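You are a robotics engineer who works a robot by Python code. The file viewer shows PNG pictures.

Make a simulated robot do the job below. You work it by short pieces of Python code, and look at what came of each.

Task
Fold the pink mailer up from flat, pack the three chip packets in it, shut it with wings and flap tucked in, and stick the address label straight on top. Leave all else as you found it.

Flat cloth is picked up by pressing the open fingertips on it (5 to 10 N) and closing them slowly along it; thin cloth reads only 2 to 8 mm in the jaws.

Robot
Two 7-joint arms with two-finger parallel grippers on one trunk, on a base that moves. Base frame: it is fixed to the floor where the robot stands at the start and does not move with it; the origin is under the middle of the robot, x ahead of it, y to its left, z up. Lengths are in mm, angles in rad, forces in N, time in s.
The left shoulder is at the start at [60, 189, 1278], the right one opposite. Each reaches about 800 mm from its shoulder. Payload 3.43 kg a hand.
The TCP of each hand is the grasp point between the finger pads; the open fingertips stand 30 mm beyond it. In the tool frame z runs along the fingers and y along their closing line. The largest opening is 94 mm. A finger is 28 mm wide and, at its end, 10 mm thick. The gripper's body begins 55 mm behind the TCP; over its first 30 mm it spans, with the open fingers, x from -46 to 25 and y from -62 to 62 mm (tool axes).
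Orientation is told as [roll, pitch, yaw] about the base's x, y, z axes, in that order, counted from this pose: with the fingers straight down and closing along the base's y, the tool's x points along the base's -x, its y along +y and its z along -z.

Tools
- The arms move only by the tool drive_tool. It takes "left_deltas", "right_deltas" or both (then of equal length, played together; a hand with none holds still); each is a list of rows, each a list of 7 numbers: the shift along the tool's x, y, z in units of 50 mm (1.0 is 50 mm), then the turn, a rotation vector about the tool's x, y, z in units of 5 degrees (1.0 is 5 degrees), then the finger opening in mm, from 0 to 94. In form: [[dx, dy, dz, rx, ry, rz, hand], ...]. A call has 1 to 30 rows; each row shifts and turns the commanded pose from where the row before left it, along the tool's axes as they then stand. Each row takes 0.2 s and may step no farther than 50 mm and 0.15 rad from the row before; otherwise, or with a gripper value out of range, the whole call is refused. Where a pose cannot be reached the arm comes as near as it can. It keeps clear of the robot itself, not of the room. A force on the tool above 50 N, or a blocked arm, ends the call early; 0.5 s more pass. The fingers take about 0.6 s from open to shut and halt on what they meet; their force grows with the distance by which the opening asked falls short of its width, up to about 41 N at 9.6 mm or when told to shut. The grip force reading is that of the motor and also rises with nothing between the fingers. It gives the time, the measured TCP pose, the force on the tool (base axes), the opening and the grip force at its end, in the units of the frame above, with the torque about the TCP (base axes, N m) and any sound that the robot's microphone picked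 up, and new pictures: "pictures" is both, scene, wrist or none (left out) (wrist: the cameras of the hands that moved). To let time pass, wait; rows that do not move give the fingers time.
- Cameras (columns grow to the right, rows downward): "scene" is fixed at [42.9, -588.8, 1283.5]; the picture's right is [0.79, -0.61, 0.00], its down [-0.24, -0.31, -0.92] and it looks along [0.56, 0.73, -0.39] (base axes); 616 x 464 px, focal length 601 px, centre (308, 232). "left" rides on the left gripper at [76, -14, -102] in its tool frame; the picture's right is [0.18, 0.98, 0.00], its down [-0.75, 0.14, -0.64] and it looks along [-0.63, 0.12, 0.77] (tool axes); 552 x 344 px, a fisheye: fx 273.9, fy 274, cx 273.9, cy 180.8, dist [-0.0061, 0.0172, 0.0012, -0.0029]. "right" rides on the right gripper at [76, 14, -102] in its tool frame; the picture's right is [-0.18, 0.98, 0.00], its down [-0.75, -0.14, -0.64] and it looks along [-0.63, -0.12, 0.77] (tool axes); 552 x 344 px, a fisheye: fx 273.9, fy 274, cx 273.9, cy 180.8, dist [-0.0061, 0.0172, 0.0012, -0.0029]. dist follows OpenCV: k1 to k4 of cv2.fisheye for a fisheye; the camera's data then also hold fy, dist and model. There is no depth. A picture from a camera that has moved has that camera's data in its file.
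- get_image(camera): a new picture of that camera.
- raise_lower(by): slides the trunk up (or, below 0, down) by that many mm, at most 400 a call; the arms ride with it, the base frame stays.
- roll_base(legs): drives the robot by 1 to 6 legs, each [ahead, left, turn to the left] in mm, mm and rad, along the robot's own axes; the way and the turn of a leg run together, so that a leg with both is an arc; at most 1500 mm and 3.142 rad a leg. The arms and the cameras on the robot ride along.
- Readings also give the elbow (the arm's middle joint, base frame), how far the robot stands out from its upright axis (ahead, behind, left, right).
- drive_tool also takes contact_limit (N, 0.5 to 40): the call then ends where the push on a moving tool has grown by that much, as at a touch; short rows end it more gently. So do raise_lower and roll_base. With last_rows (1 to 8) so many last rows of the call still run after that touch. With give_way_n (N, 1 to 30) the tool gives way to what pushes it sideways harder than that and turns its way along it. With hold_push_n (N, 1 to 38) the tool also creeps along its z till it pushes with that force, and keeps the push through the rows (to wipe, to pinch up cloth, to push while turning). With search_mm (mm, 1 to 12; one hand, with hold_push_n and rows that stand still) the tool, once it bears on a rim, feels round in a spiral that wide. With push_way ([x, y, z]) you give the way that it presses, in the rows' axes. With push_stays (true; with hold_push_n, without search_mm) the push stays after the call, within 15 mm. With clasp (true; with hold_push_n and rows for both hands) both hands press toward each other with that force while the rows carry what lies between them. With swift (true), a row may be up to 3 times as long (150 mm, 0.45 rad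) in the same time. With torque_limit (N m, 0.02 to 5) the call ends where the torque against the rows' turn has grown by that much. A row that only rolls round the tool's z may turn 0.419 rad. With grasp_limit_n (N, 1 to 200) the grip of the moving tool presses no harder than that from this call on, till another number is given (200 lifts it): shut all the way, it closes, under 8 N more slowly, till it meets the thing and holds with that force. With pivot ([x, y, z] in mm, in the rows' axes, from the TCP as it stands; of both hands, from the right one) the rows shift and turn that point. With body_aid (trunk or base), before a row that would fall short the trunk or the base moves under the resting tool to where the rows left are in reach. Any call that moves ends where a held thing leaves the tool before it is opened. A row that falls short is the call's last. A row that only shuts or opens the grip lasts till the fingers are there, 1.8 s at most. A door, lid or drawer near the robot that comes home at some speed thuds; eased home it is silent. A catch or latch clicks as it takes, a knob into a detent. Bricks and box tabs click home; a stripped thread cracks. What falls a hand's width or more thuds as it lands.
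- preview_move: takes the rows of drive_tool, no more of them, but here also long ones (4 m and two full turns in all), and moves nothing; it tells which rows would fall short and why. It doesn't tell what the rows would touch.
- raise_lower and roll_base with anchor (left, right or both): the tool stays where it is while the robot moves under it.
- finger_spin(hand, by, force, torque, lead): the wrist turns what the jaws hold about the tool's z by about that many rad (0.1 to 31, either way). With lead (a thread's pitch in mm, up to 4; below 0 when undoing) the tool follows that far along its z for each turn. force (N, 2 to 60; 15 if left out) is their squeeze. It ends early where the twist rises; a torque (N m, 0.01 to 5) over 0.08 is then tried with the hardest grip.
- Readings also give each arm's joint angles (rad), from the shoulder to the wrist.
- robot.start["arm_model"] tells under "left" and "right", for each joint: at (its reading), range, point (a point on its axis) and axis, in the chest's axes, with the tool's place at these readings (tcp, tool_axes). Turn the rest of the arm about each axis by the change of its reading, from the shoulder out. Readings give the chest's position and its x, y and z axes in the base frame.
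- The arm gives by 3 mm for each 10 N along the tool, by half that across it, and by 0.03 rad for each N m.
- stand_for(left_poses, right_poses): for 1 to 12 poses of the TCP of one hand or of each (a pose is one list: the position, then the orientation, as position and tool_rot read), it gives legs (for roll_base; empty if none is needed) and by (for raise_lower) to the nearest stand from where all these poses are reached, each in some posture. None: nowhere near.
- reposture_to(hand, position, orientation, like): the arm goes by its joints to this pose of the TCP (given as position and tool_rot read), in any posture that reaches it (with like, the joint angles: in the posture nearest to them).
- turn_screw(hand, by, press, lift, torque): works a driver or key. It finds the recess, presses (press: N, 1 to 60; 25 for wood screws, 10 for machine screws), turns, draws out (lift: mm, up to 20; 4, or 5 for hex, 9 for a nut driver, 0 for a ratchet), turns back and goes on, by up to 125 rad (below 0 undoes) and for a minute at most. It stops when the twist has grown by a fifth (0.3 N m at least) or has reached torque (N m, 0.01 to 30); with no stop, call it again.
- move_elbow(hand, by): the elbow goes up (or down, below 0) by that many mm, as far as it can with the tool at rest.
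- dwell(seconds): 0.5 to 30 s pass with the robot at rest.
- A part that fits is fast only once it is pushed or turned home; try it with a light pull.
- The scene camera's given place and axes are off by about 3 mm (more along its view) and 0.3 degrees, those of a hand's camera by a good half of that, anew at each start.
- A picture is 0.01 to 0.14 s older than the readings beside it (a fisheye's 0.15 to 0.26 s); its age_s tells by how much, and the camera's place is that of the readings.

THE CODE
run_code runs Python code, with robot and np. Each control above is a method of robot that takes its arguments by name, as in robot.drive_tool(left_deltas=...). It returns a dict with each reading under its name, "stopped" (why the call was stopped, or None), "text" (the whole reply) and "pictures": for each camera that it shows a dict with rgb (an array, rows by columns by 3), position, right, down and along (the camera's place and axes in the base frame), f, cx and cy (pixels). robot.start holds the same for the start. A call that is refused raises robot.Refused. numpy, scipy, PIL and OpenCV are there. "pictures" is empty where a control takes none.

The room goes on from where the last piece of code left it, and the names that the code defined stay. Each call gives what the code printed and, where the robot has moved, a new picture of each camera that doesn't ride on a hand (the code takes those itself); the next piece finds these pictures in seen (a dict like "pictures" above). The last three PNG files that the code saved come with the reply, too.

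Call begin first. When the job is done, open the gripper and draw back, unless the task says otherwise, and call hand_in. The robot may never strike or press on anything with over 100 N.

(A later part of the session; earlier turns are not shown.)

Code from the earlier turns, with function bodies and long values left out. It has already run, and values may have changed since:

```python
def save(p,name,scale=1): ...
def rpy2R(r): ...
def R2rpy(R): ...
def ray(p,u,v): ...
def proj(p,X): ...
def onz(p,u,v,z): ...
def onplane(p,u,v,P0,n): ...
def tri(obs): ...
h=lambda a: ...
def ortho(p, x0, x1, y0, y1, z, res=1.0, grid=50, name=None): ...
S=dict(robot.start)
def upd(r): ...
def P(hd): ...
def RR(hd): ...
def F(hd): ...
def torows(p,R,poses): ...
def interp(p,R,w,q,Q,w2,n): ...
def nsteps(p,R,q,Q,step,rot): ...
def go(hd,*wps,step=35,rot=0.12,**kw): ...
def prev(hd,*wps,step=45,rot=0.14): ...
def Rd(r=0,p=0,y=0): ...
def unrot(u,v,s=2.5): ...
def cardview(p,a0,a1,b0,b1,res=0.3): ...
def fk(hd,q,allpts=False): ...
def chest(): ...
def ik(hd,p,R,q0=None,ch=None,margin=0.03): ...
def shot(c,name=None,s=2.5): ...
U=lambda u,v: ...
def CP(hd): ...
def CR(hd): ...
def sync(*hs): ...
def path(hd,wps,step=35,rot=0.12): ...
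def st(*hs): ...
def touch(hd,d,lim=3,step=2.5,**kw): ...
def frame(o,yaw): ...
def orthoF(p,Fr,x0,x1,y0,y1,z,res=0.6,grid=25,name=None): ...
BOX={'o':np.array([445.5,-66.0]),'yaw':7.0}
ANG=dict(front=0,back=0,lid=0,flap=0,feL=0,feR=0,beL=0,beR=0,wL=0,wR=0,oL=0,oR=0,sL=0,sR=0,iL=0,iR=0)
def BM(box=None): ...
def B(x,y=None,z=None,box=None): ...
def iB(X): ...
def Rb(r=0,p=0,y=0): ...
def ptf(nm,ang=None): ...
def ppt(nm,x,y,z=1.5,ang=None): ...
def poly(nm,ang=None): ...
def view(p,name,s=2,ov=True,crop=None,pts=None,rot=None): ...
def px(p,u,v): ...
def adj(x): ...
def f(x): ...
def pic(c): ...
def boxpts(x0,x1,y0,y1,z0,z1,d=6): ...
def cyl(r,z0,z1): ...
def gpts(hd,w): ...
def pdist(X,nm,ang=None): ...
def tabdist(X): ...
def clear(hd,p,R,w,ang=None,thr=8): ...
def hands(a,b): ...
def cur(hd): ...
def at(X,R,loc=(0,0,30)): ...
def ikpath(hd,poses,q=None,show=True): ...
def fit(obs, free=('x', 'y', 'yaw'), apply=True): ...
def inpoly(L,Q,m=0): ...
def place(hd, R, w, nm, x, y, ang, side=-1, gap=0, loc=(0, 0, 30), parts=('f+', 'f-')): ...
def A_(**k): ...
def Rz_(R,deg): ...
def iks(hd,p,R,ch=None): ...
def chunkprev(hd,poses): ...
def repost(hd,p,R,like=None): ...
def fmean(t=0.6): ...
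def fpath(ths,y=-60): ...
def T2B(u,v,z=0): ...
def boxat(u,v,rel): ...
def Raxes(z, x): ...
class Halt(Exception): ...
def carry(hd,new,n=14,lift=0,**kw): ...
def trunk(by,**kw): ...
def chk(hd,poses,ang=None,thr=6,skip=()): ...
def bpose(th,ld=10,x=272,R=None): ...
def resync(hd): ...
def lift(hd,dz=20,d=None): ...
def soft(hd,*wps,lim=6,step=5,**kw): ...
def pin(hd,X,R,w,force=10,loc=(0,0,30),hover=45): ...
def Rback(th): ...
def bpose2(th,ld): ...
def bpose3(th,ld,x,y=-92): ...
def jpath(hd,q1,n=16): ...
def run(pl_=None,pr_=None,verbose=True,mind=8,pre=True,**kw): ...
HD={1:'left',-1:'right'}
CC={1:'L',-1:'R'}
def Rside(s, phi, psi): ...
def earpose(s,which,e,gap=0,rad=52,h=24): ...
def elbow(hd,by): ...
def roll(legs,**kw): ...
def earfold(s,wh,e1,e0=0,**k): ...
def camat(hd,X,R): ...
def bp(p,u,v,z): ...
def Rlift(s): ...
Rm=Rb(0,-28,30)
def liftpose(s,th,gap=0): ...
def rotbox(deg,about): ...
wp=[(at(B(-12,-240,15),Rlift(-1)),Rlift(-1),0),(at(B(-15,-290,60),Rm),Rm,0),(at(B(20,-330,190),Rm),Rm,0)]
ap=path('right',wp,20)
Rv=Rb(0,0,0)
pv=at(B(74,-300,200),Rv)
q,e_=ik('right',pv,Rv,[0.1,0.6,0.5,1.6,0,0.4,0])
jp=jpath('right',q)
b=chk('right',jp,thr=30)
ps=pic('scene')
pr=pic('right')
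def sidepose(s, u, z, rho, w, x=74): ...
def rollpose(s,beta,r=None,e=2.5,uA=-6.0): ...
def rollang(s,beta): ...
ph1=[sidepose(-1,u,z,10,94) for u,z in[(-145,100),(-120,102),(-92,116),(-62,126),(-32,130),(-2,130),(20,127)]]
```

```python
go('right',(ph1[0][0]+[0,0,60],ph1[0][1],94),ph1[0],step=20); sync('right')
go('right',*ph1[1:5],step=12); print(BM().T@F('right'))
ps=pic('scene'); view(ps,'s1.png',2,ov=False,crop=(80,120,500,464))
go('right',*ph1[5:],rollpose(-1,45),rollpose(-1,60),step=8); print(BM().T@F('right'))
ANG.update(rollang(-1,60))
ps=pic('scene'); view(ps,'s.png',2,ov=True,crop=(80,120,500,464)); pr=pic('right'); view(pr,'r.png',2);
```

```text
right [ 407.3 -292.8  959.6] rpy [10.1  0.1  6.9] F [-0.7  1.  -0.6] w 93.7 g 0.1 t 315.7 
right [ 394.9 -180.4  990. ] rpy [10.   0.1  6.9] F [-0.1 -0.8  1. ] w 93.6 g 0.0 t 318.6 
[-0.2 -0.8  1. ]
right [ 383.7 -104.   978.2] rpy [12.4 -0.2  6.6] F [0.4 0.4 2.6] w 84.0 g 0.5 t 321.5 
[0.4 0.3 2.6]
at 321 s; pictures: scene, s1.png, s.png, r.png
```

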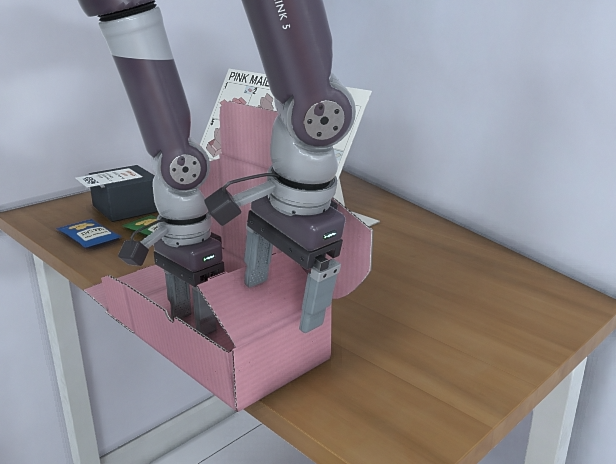

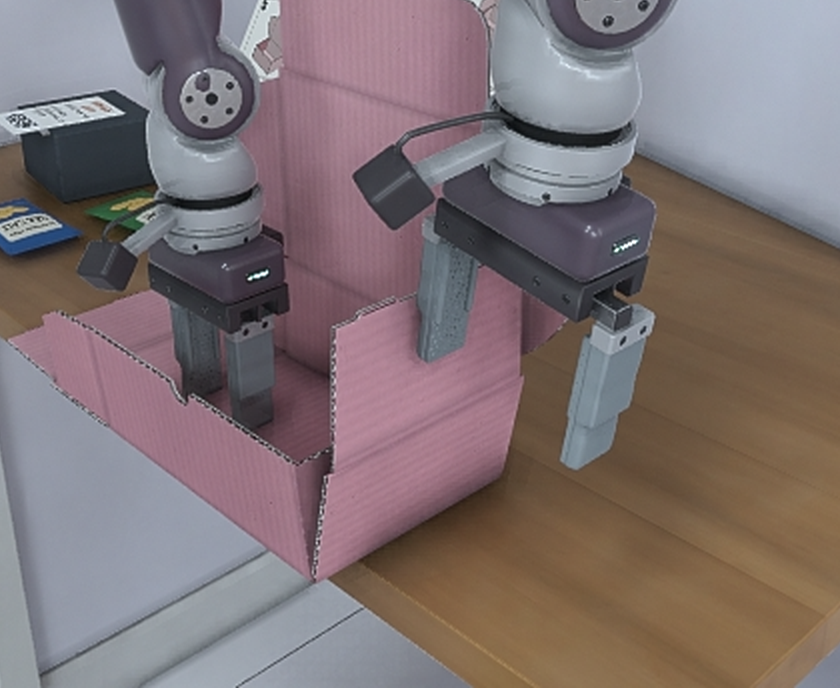

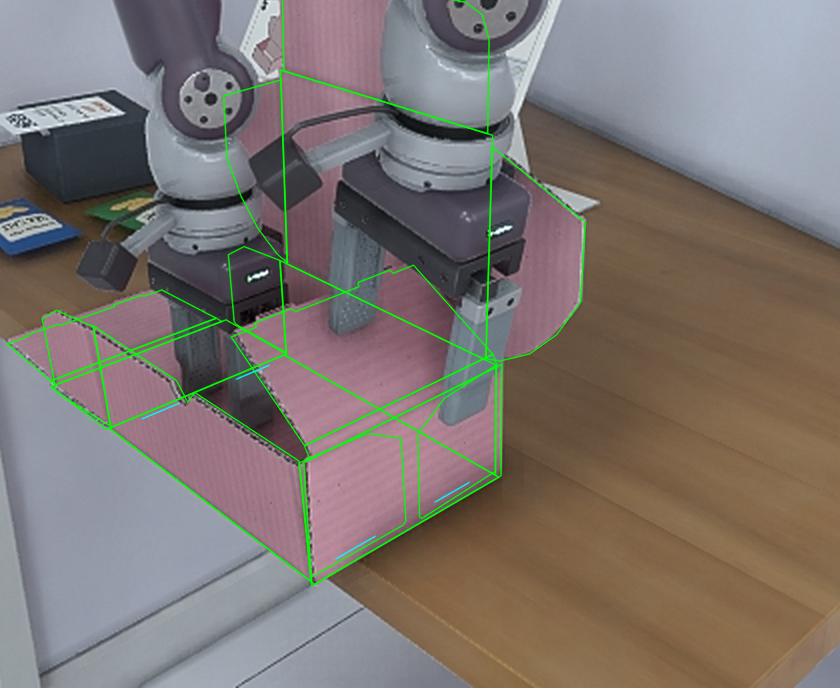

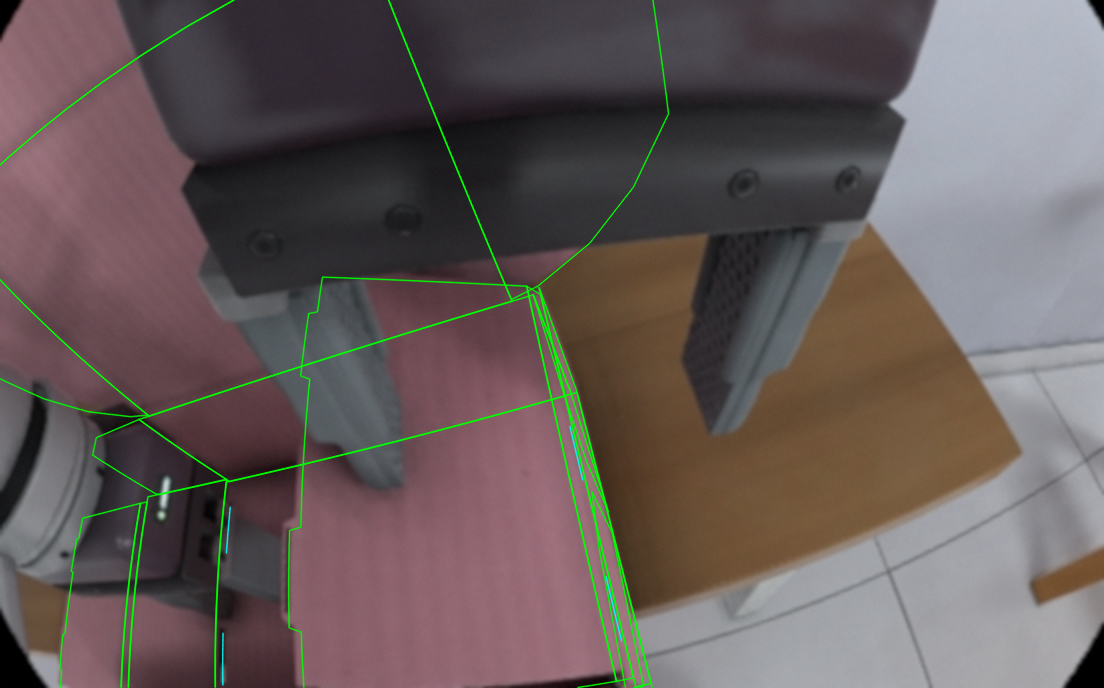

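```python
def rollto(s,b0,b1,db=6,lim=10,**k):
    hd=HD[s]; pp=[rollpose(s,b,**k) for b in np.linspace(b0,b1,int(np.ceil((b1-b0)/db))+1)[1:]]
    run(pp if s>0 else None,pp if s<0 else None,contact_limit=lim); print(b1,BM().T@F(hd)); ANG.update(rollang(s,b1))
    if S['bad']: raise Halt('touch')
rollto(-1,60,96)
ps=pic('scene'); view(ps,'s1.png',3,ov=False,crop=(120,220,400,440))
rollto(-1,96,120)
ps=pic('scene'); view(ps,'s.png',3,ov=False,crop=(120,220,400,440)); pr=pic('right'); view(pr,'r.png',2);
```

```text
right [381.7 -79.5 944.4] rpy [15.   0.1  7. ] F [ 0.2 -0.5  1.8] w 73.9 g 0.3 t 323.6 
96 [ 0.1 -0.5  1.8]
right [382.5 -78.2 924.1] rpy [11.2 -0.1  6.8] F [0.7 0.3 1.5] w 63.9 g 0.0 t 325.5 
120 [0.7 0.2 1.5]
at 325 s; pictures: scene, s1.png, s.png, r.png
```

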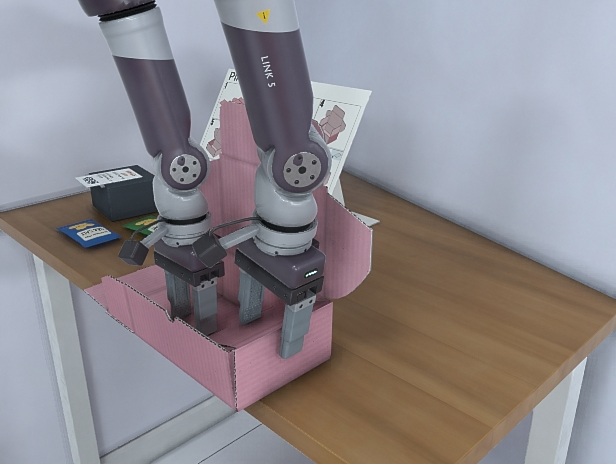

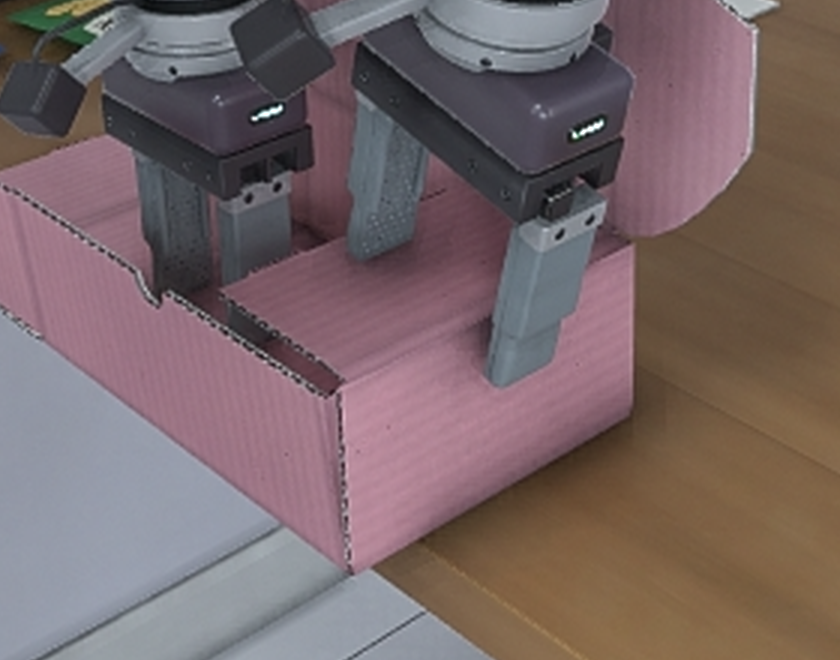

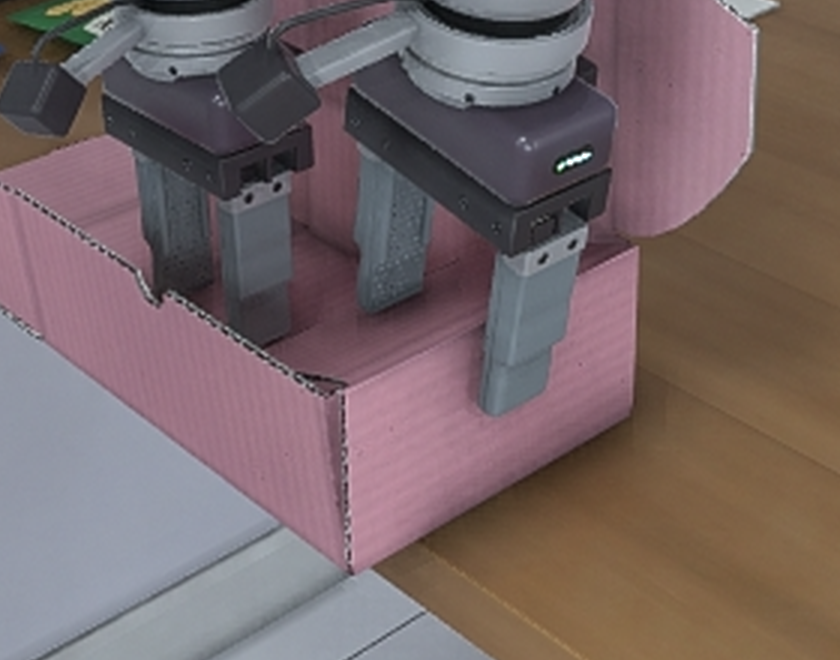

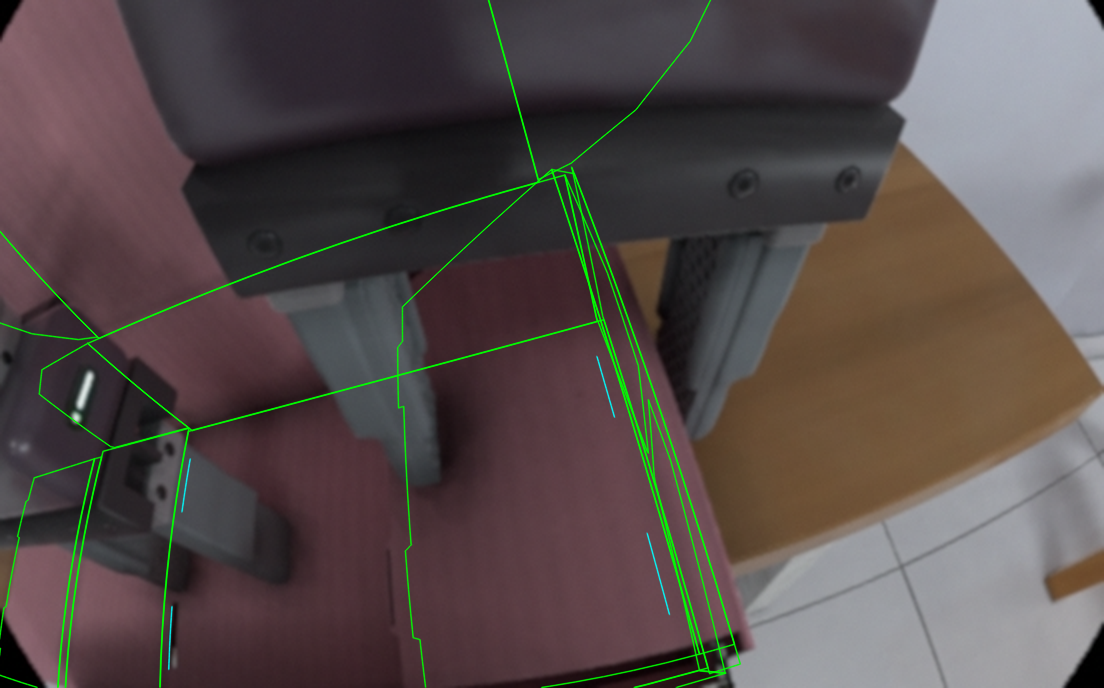

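```python
rollto(-1,120,144,uA=-4.5)
rollto(-1,144,165,db=4,uA=-4.0)
ps=pic('scene'); view(ps,'s.png',3,ov=False,crop=(120,220,400,440)); pr=pic('right'); view(pr,'r.png',2,ov=False);
```

```text
right [379.9 -77.7 907.2] rpy [ 4.8 -0.2  6.8] F [-0.5  2.1 -0.2] w 49.6 g 0.5 t 326.8 
144 [-0.2  2.1 -0.2]
right [381.9 -82.2 902.3] rpy [1.7 0.3 6.8] F [ 0.5 -5.  -0.1] w 38.6 g 4.2 t 328.3 STOP:stopped in row 4 (right hand): the force on the tool changed by as much as was asked; the 
165 [-0.1 -5.  -0.1]
Traceback (most recent call last):
  File "code75", line 3, in <module>
    rollto(-1,144,165,db=4,uA=-4.0)
    ~~~~~~^^^^^^^^^^^^^^^^^^^^^^^^^
  File "code74", line 5, in rollto
    if S['bad']: raise Halt('touch')
                 ^^^^^^^^^^^^^^^^^^^
Halt: touch
at 328 s; pictures: scene
```

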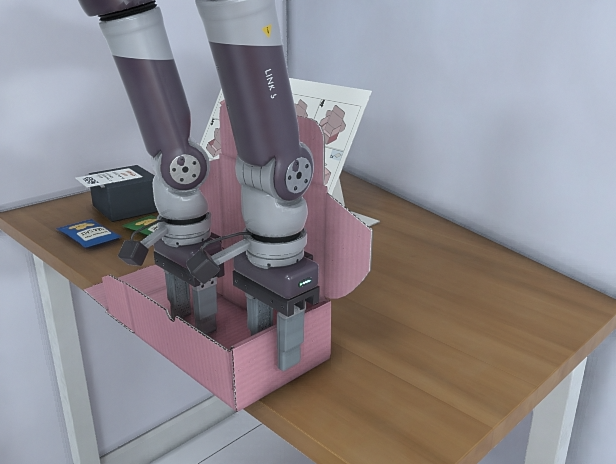

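```python
print(iB(P('right')),S['right_width'],iB(P('right')+RR('right')@[0,-S['right_width']/2,30]),iB(P('right')+RR('right')@[0,S['right_width']/2,30]))
ANG.update(rollang(-1,157))
ps=pic('scene'); view(ps,'s.png',3,ov=False,crop=(120,220,400,440)); pr=pic('right'); view(pr,'r.png',2.5,ov=False); pl=pic('left'); view(pl,'l.png',2.5,ov=False);
```

```text
[ 73.9 -98.7  63.8] 38.6 [  73.7 -117.1   33.2] [ 73.9 -78.5  34.4]
at 328 s; pictures: s.png, r.png, l.png
```

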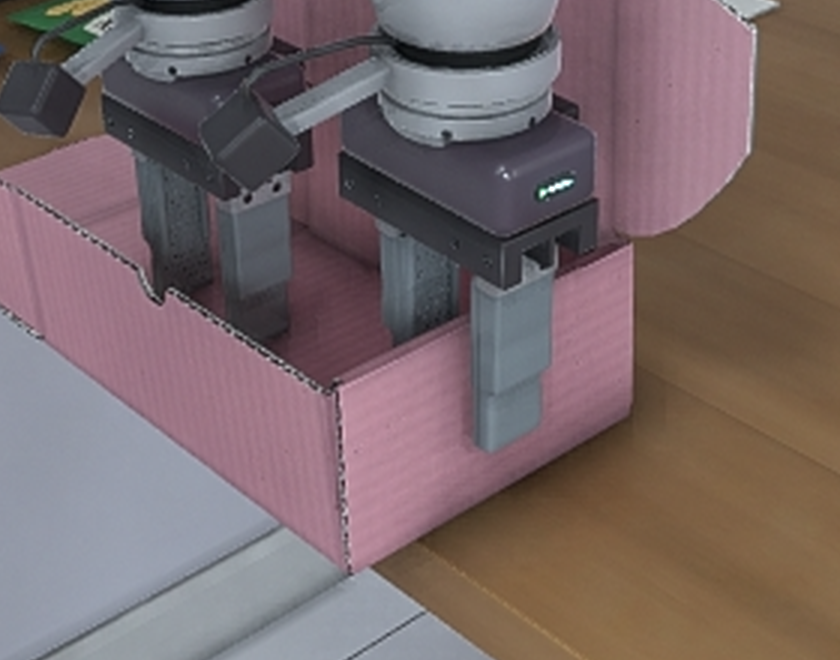

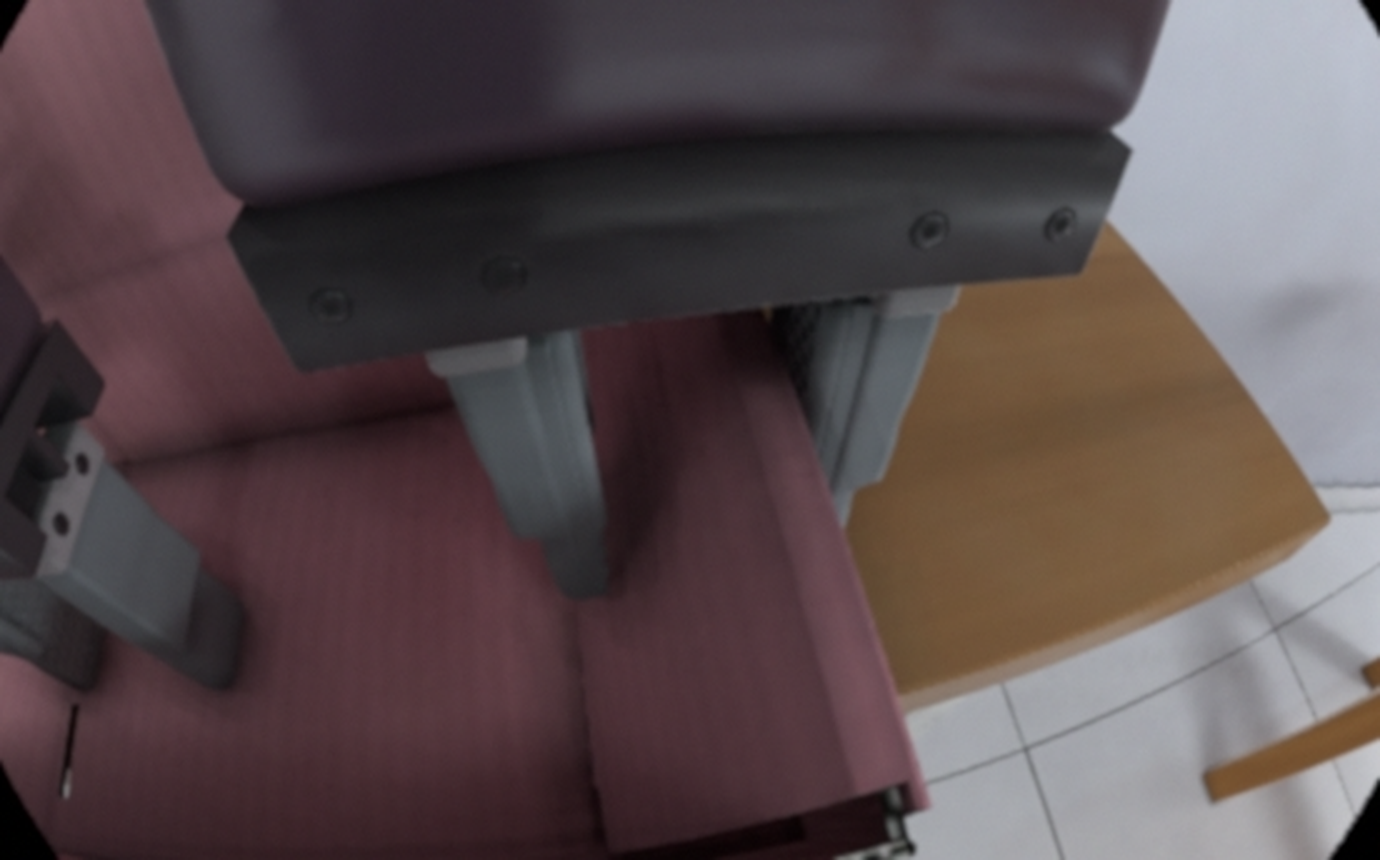

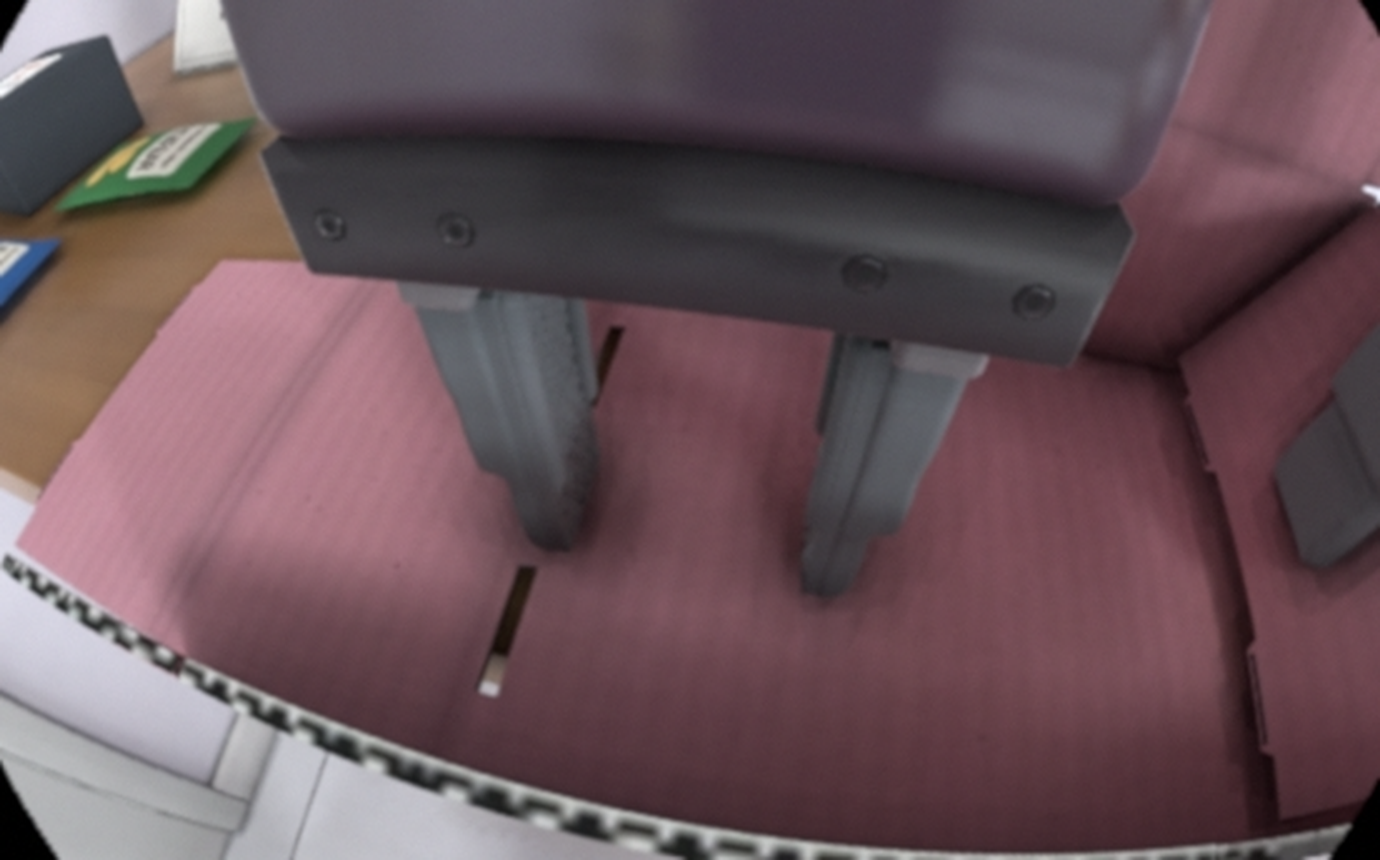

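```python
def pinchstep(s,w,z,uA=-4.5,**kw):
    p=sidepose(s,uA+w,z,0,w); hd=HD[s]
    r=run([p,p] if s>0 else None,[p,p] if s<0 else None,verbose=False,**kw)
    print(w,'->',S[hd+'_width'],'g',S[hd+'_grip_force'],'F',BM().T@F(hd),'y',iB(P(hd))[1:].round(1),[k for k in r if 'sound' in k.lower()])
    return r
r=pinchstep(-1,34,28,grasp_limit_n=200)
for w,z in[(29,23),(24,20),(19,20),(15,20)]:
    r=pinchstep(-1,w,z)
    if np.linalg.norm(F('right'))>14: break
print(r['text'][-400:])
pr=pic('right'); view(pr,'r.png',2.5,ov=False); pl=pic('left'); view(pl,'l.png',2.5,ov=False);
```

```text
34 -> 33.6 g 5.5 F [-0.7 -8.2  7.8] y [-100.9   61.4] []
29 -> 30.3 g 4.7 F [-0.6 -2.1  8. ] y [-103.    56.5] []
24 -> 27.5 g 16.8 F [-2.1  2.5 16. ] y [-103.5   55.8] []
, 0.079]
right_elbow: [281.7, -114.5, 1350.9]
right joints allow a turn about the tool's z of: [2.793, -3.142]
trunk travel left (down, up): [-835.0, 155.0]
robot x, y, heading: [-70.6, -1.7, -0.001]
stands out: [500.0, 241.0, 270.0, 268.0]
chest position: [-69.4, -1.1, 1262.9]
chest axes: [[1.0, 0.0002, 0.0003], [-0.0002, 1.0, -0.0001], [-0.0003, 0.0001, 1.0]]
stops so far: 2, the hardest at 70 N
at 330 s; pictures: scene, r.png, l.png
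```

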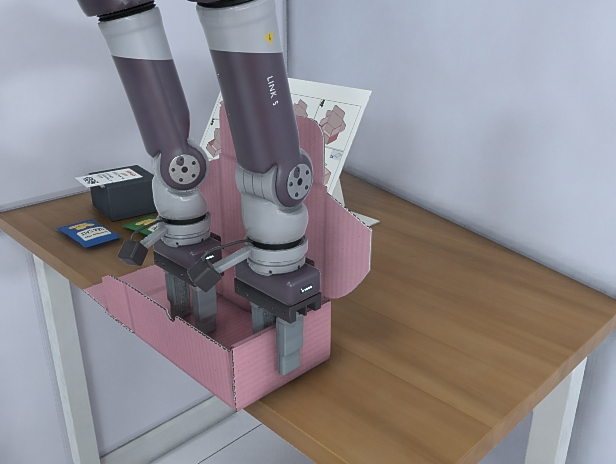

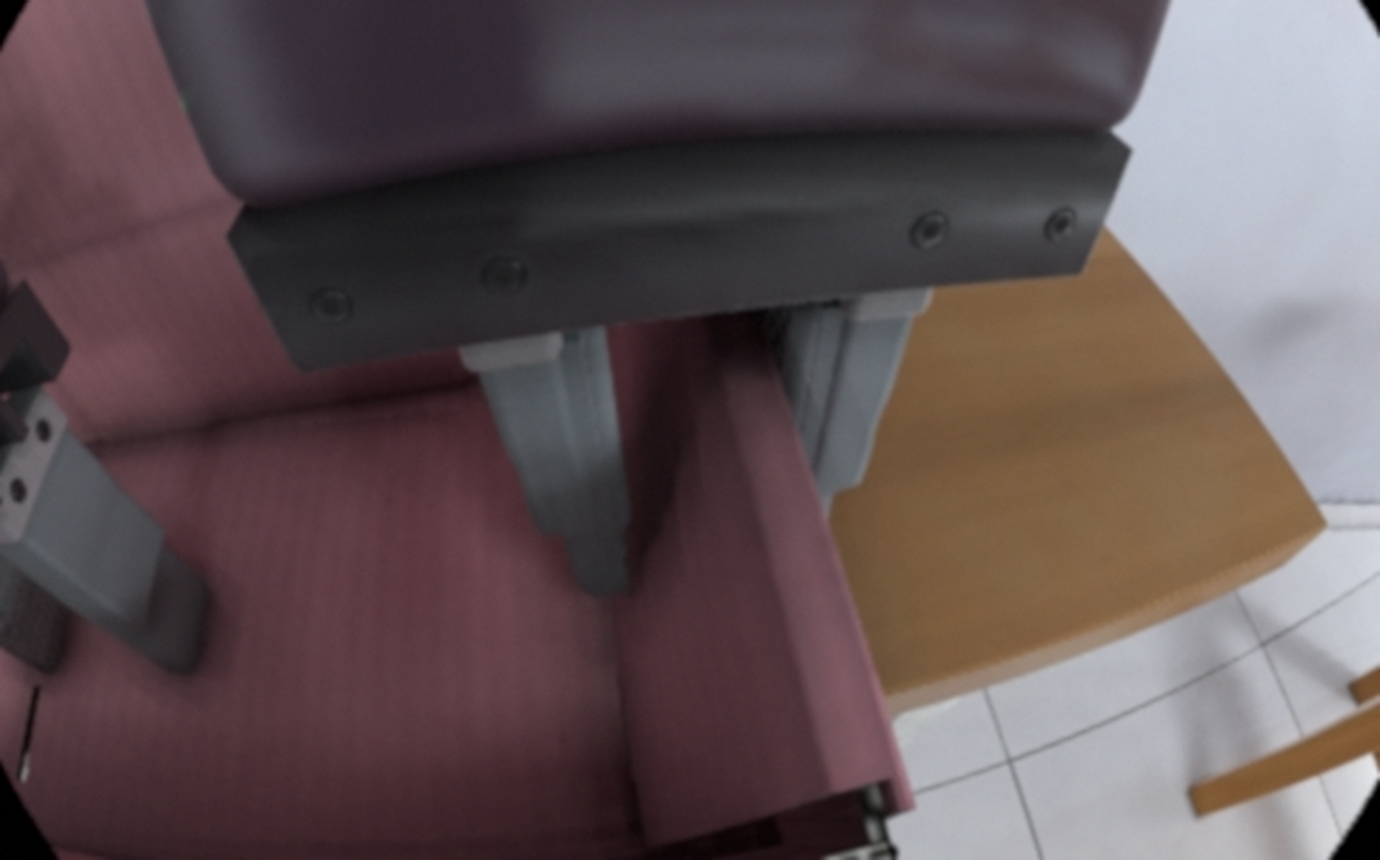

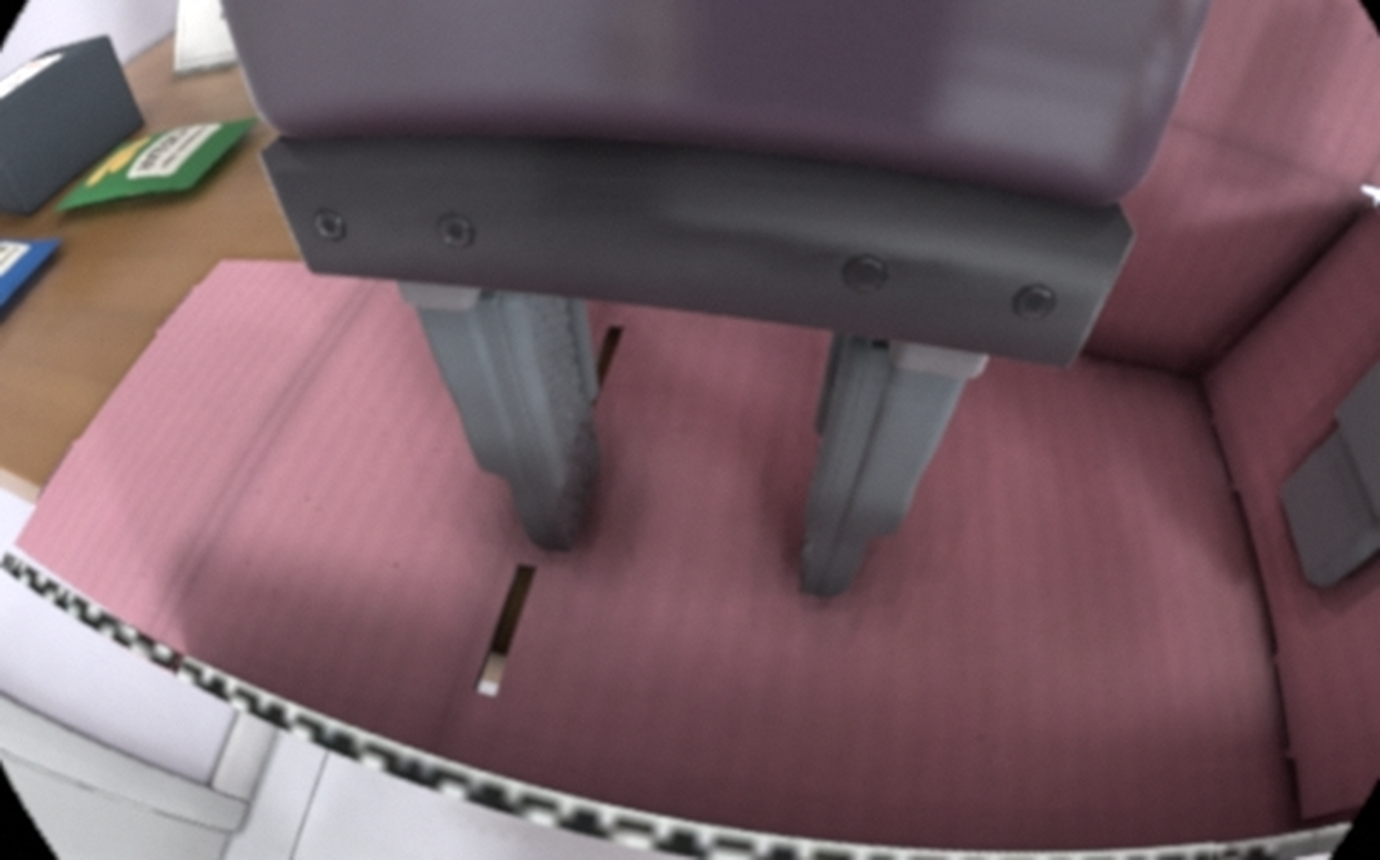

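```python
for w,z in[(24,26),(20.5,27),(17,27),(13.5,27)]:
    r=pinchstep(-1,w,z)
    if np.linalg.norm(F('right'))>14: break
print(r['text'][-300:])
pr=pic('right'); view(pr,'r.png',2.5,ov=False); pl=pic('left'); view(pl,'l.png',2.5,ov=False);
```

```text
24 -> 27.0 g 14.5 F [-1.4  3.   1.1] y [-104.    55.9] []
20.5 -> 24.7 g 17.5 F [1.  2.8 0. ] y [-105.7   58.4] []
17 -> 21.1 g 18.3 F [0.2 3.2 0.4] y [-106.5   58.2] []
13.5 -> 17.5 g 18.4 F [-1.1  2.9  1.1] y [-108.5   58.3] []
93, -3.142]
trunk travel left (down, up): [-835.0, 155.0]
robot x, y, heading: [-70.6, -1.7, -0.001]
stands out: [501.0, 241.0, 270.0, 268.0]
chest position: [-69.7, 1.6, 1262.6]
chest axes: [[1.0, 0.0001, -0.0009], [-0.0001, 1.0, -0.0002], [0.0009, 0.0002, 1.0]]
stops so far: 2, the hardest at 70 N
at 333 s; pictures: scene, r.png, l.png
```

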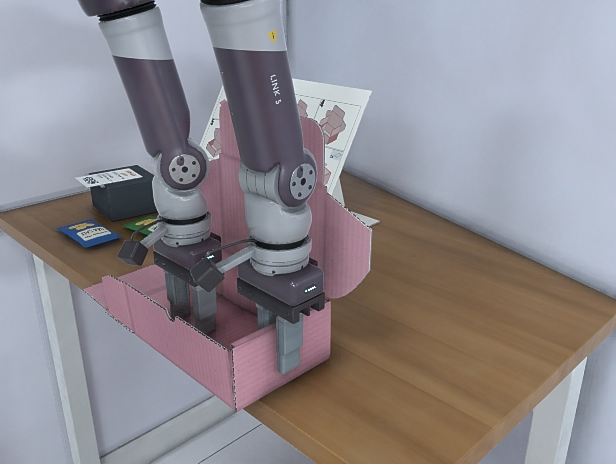

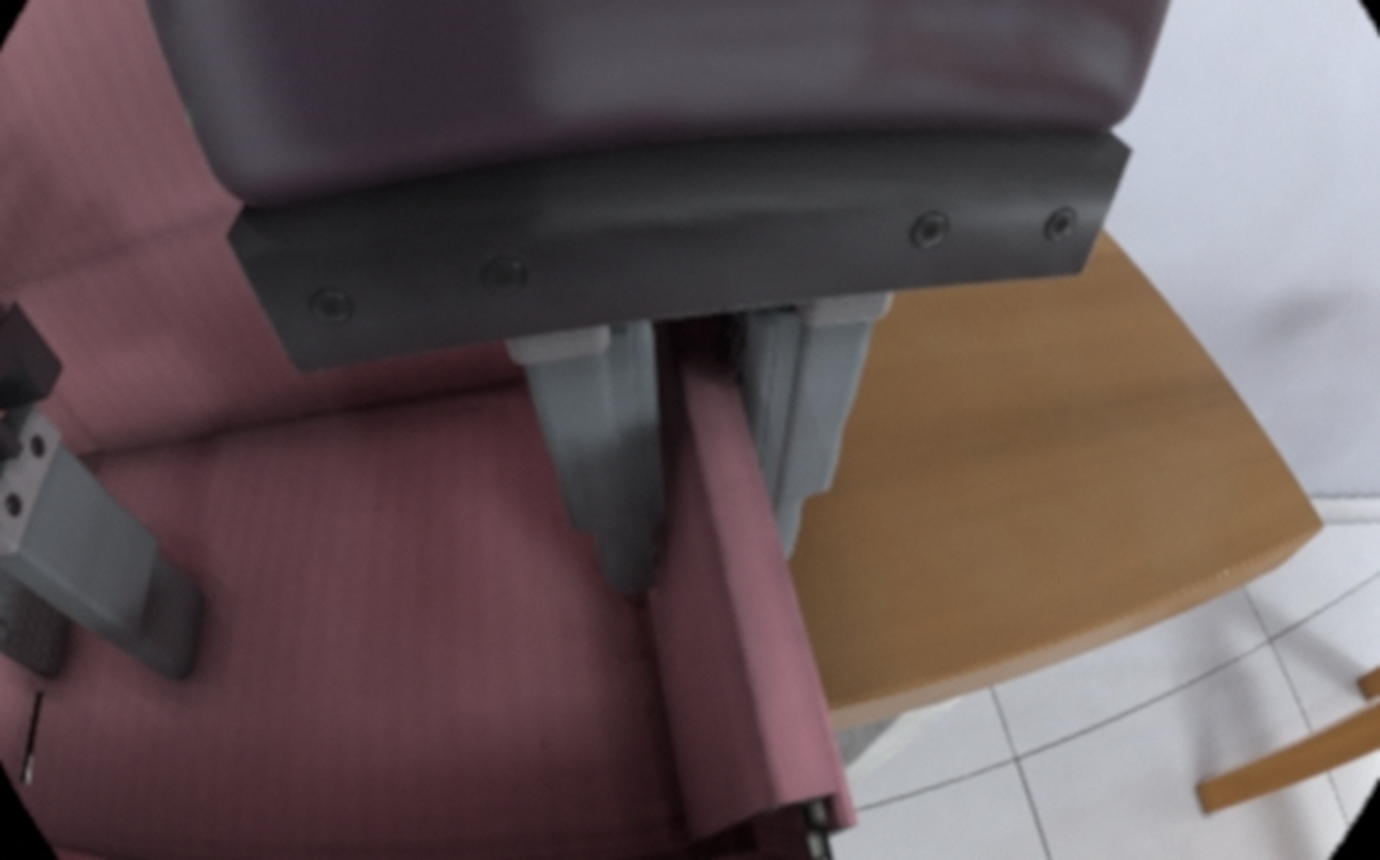

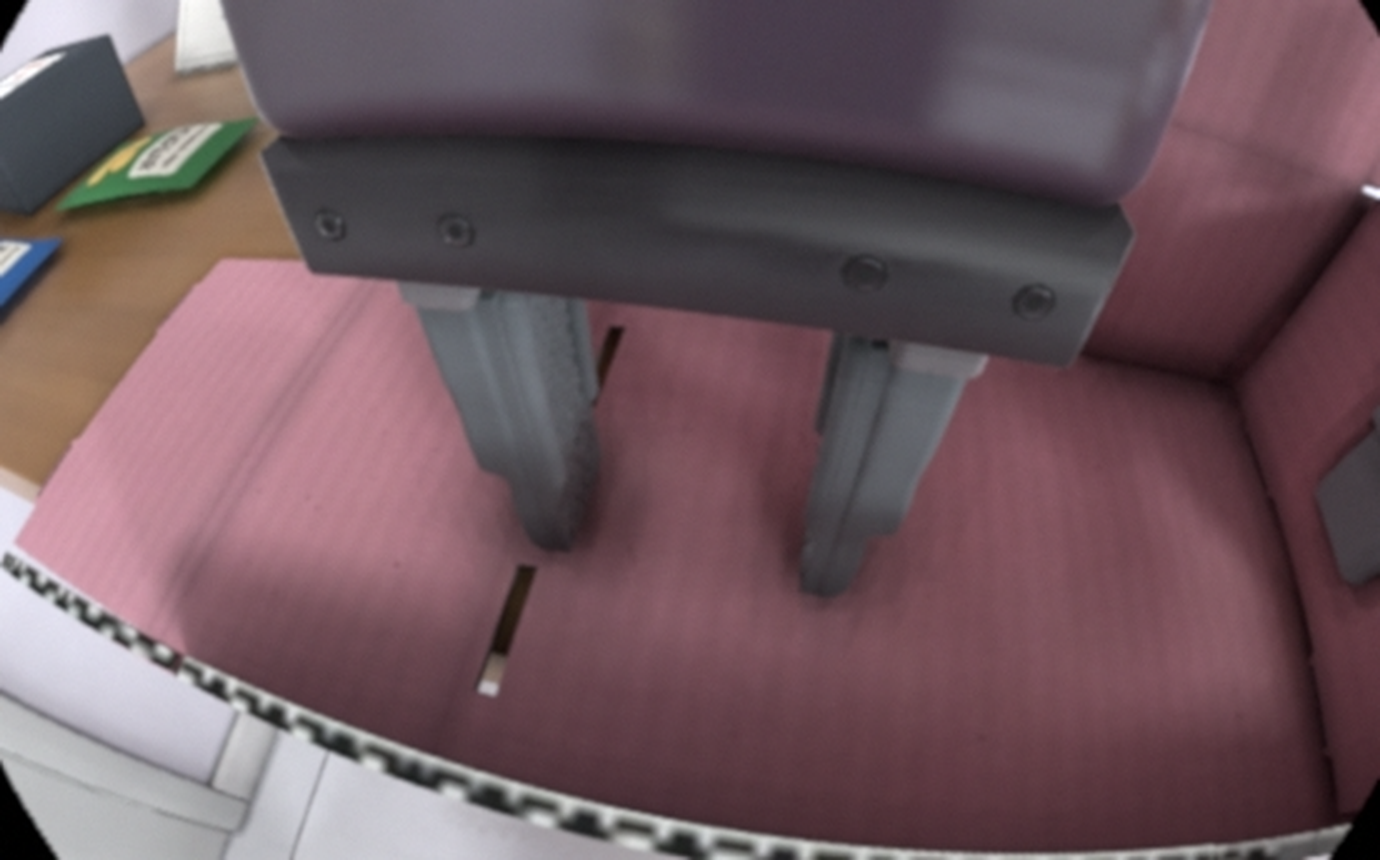

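```python
for w,z in[(10,27),(6.5,27)]:
    r=pinchstep(-1,w,z,uA=-4.5 if w>8 else -2)
    if np.linalg.norm(F('right'))>14: break
print(r['text'][-300:])
pr=pic('right'); view(pr,'r.png',2.5,ov=False); pl=pic('left'); view(pl,'l.png',2.5,ov=False);
```

```text
10 -> 15.3 g 22.8 F [0.8 4.  1.6] y [-109.7   58.6] []
6.5 -> 13.9 g 24.3 F [-0.9  1.2  3.5] y [-110.1   58.9] []
ool's z of: [2.793, -3.142]
trunk travel left (down, up): [-835.0, 155.0]
robot x, y, heading: [-70.6, -1.7, -0.001]
stands out: [501.0, 241.0, 270.0, 268.0]
chest position: [-69.7, 1.4, 1262.6]
chest axes: [[1.0, 0.0, -0.001], [0.0, 1.0, 0.0], [0.001, 0.0, 1.0]]
stops so far: 2, the hardest at 70 N
at 335 s; pictures: scene, r.png, l.png
```

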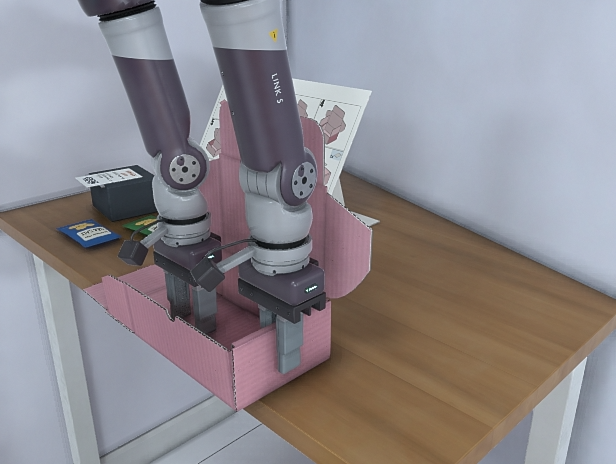

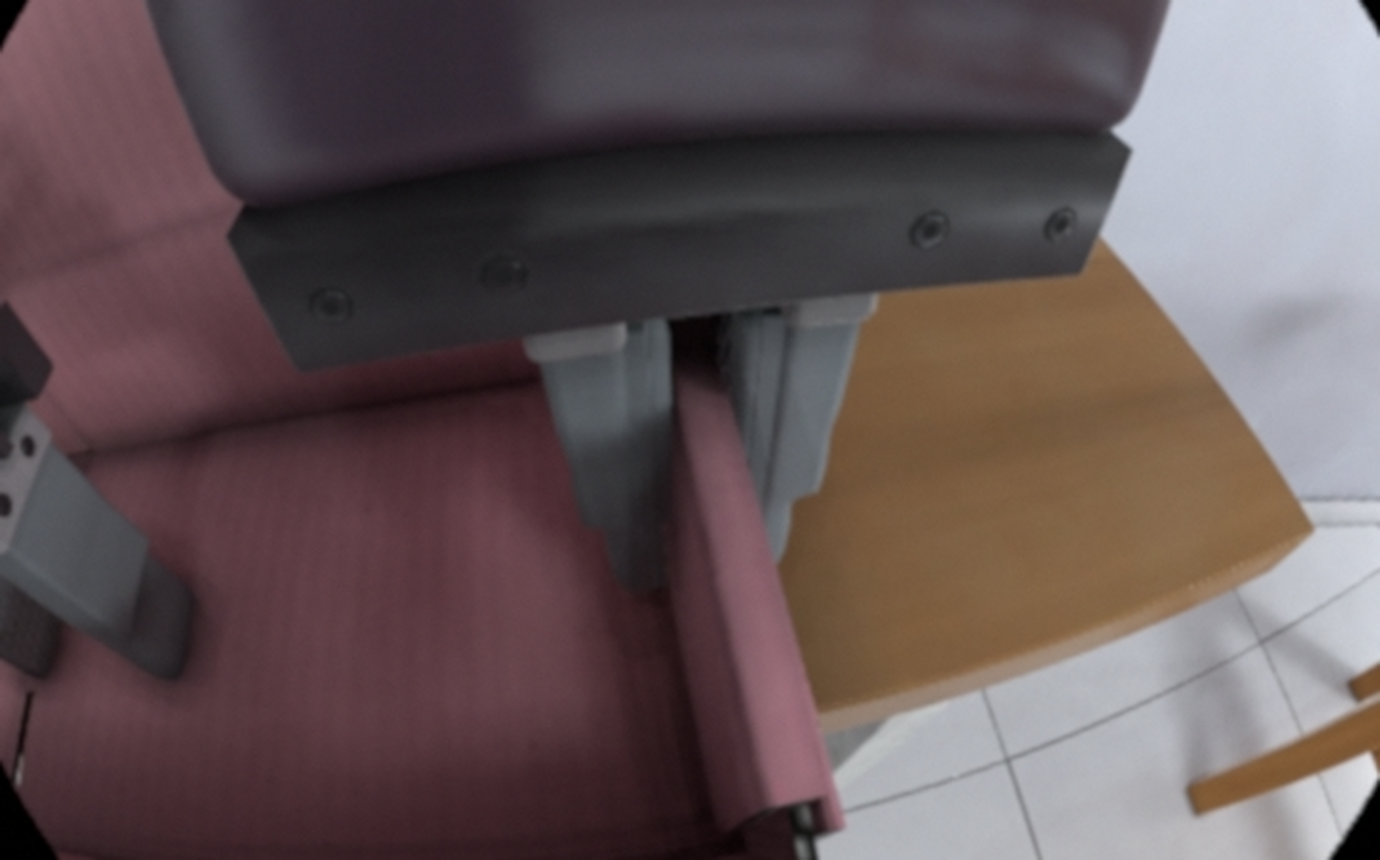

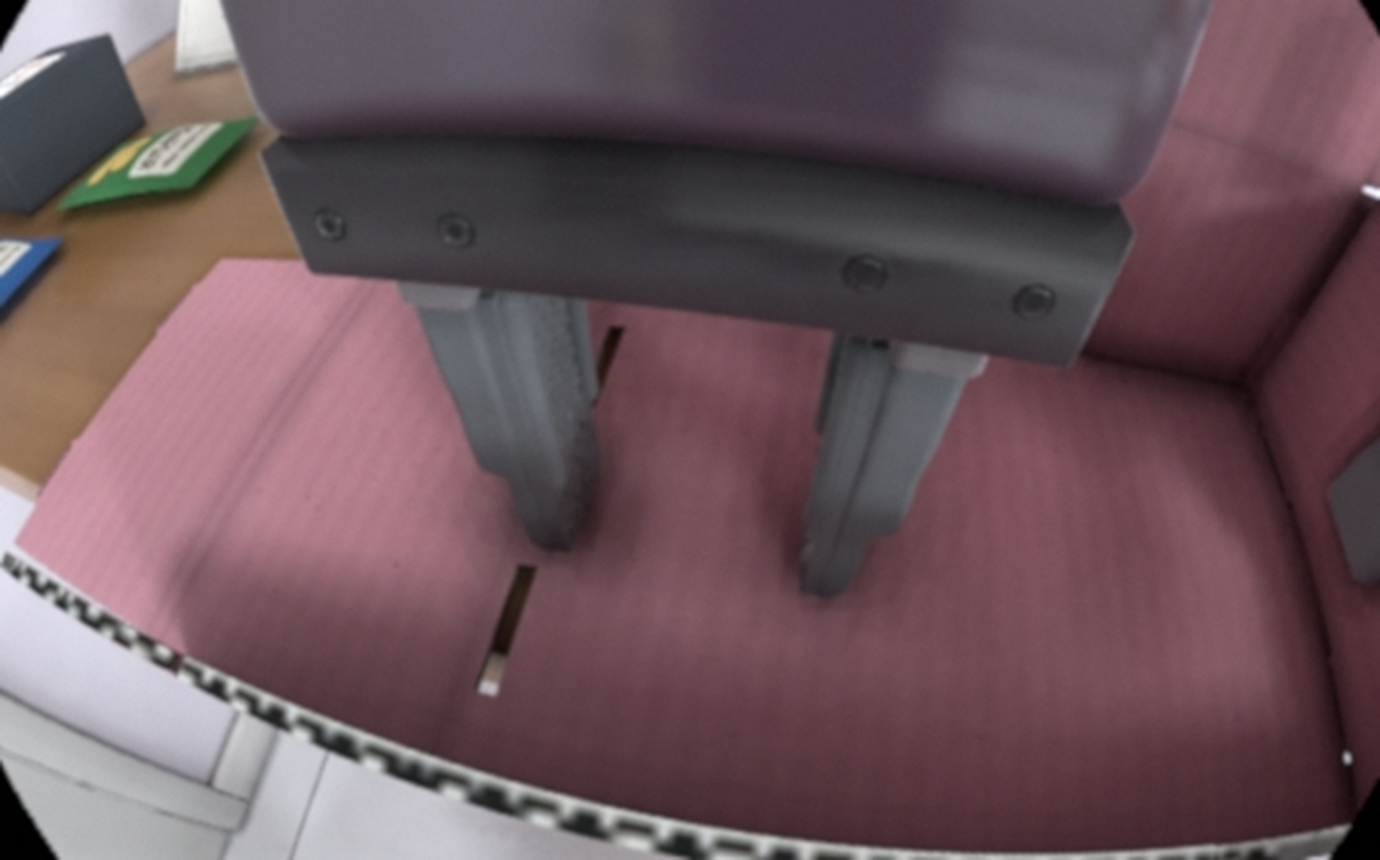

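```python
r=go('right',(None,None,0),(None,None,0),(None,None,0))
print(r['text'][-260:]); print(set(r.keys())-set(robot.start.keys()))
pr=pic('right'); view(pr,'r.png',2.5,ov=False); pl=pic('left'); view(pl,'l.png',5,ov=False,crop=(400,100,552,344));
```

```text
right [382.9 -94.  897.3] rpy [-0.3 -0.1  7.1] F [-0.2  2.9  5.1] w 12.9 g 40.9 t 335.8 
eft (down, up): [-835.0, 155.0]
robot x, y, heading: [-70.6, -1.7, -0.001]
stands out: [501.0, 241.0, 270.0, 268.0]
chest position: [-69.8, 1.4, 1262.6]
chest axes: [[1.0, 0.0, -0.0009], [0.0, 1.0, 0.0], [0.0009, 0.0, 1.0]]
stops so far: 2, the hardest at 70 N
{'left_still pressing with', 'stops so far', 'left_mean force', 'right_mean force', "right joints allow a turn about the tool's z of"}
at 336 s; pictures: scene, r.png, l.png
```

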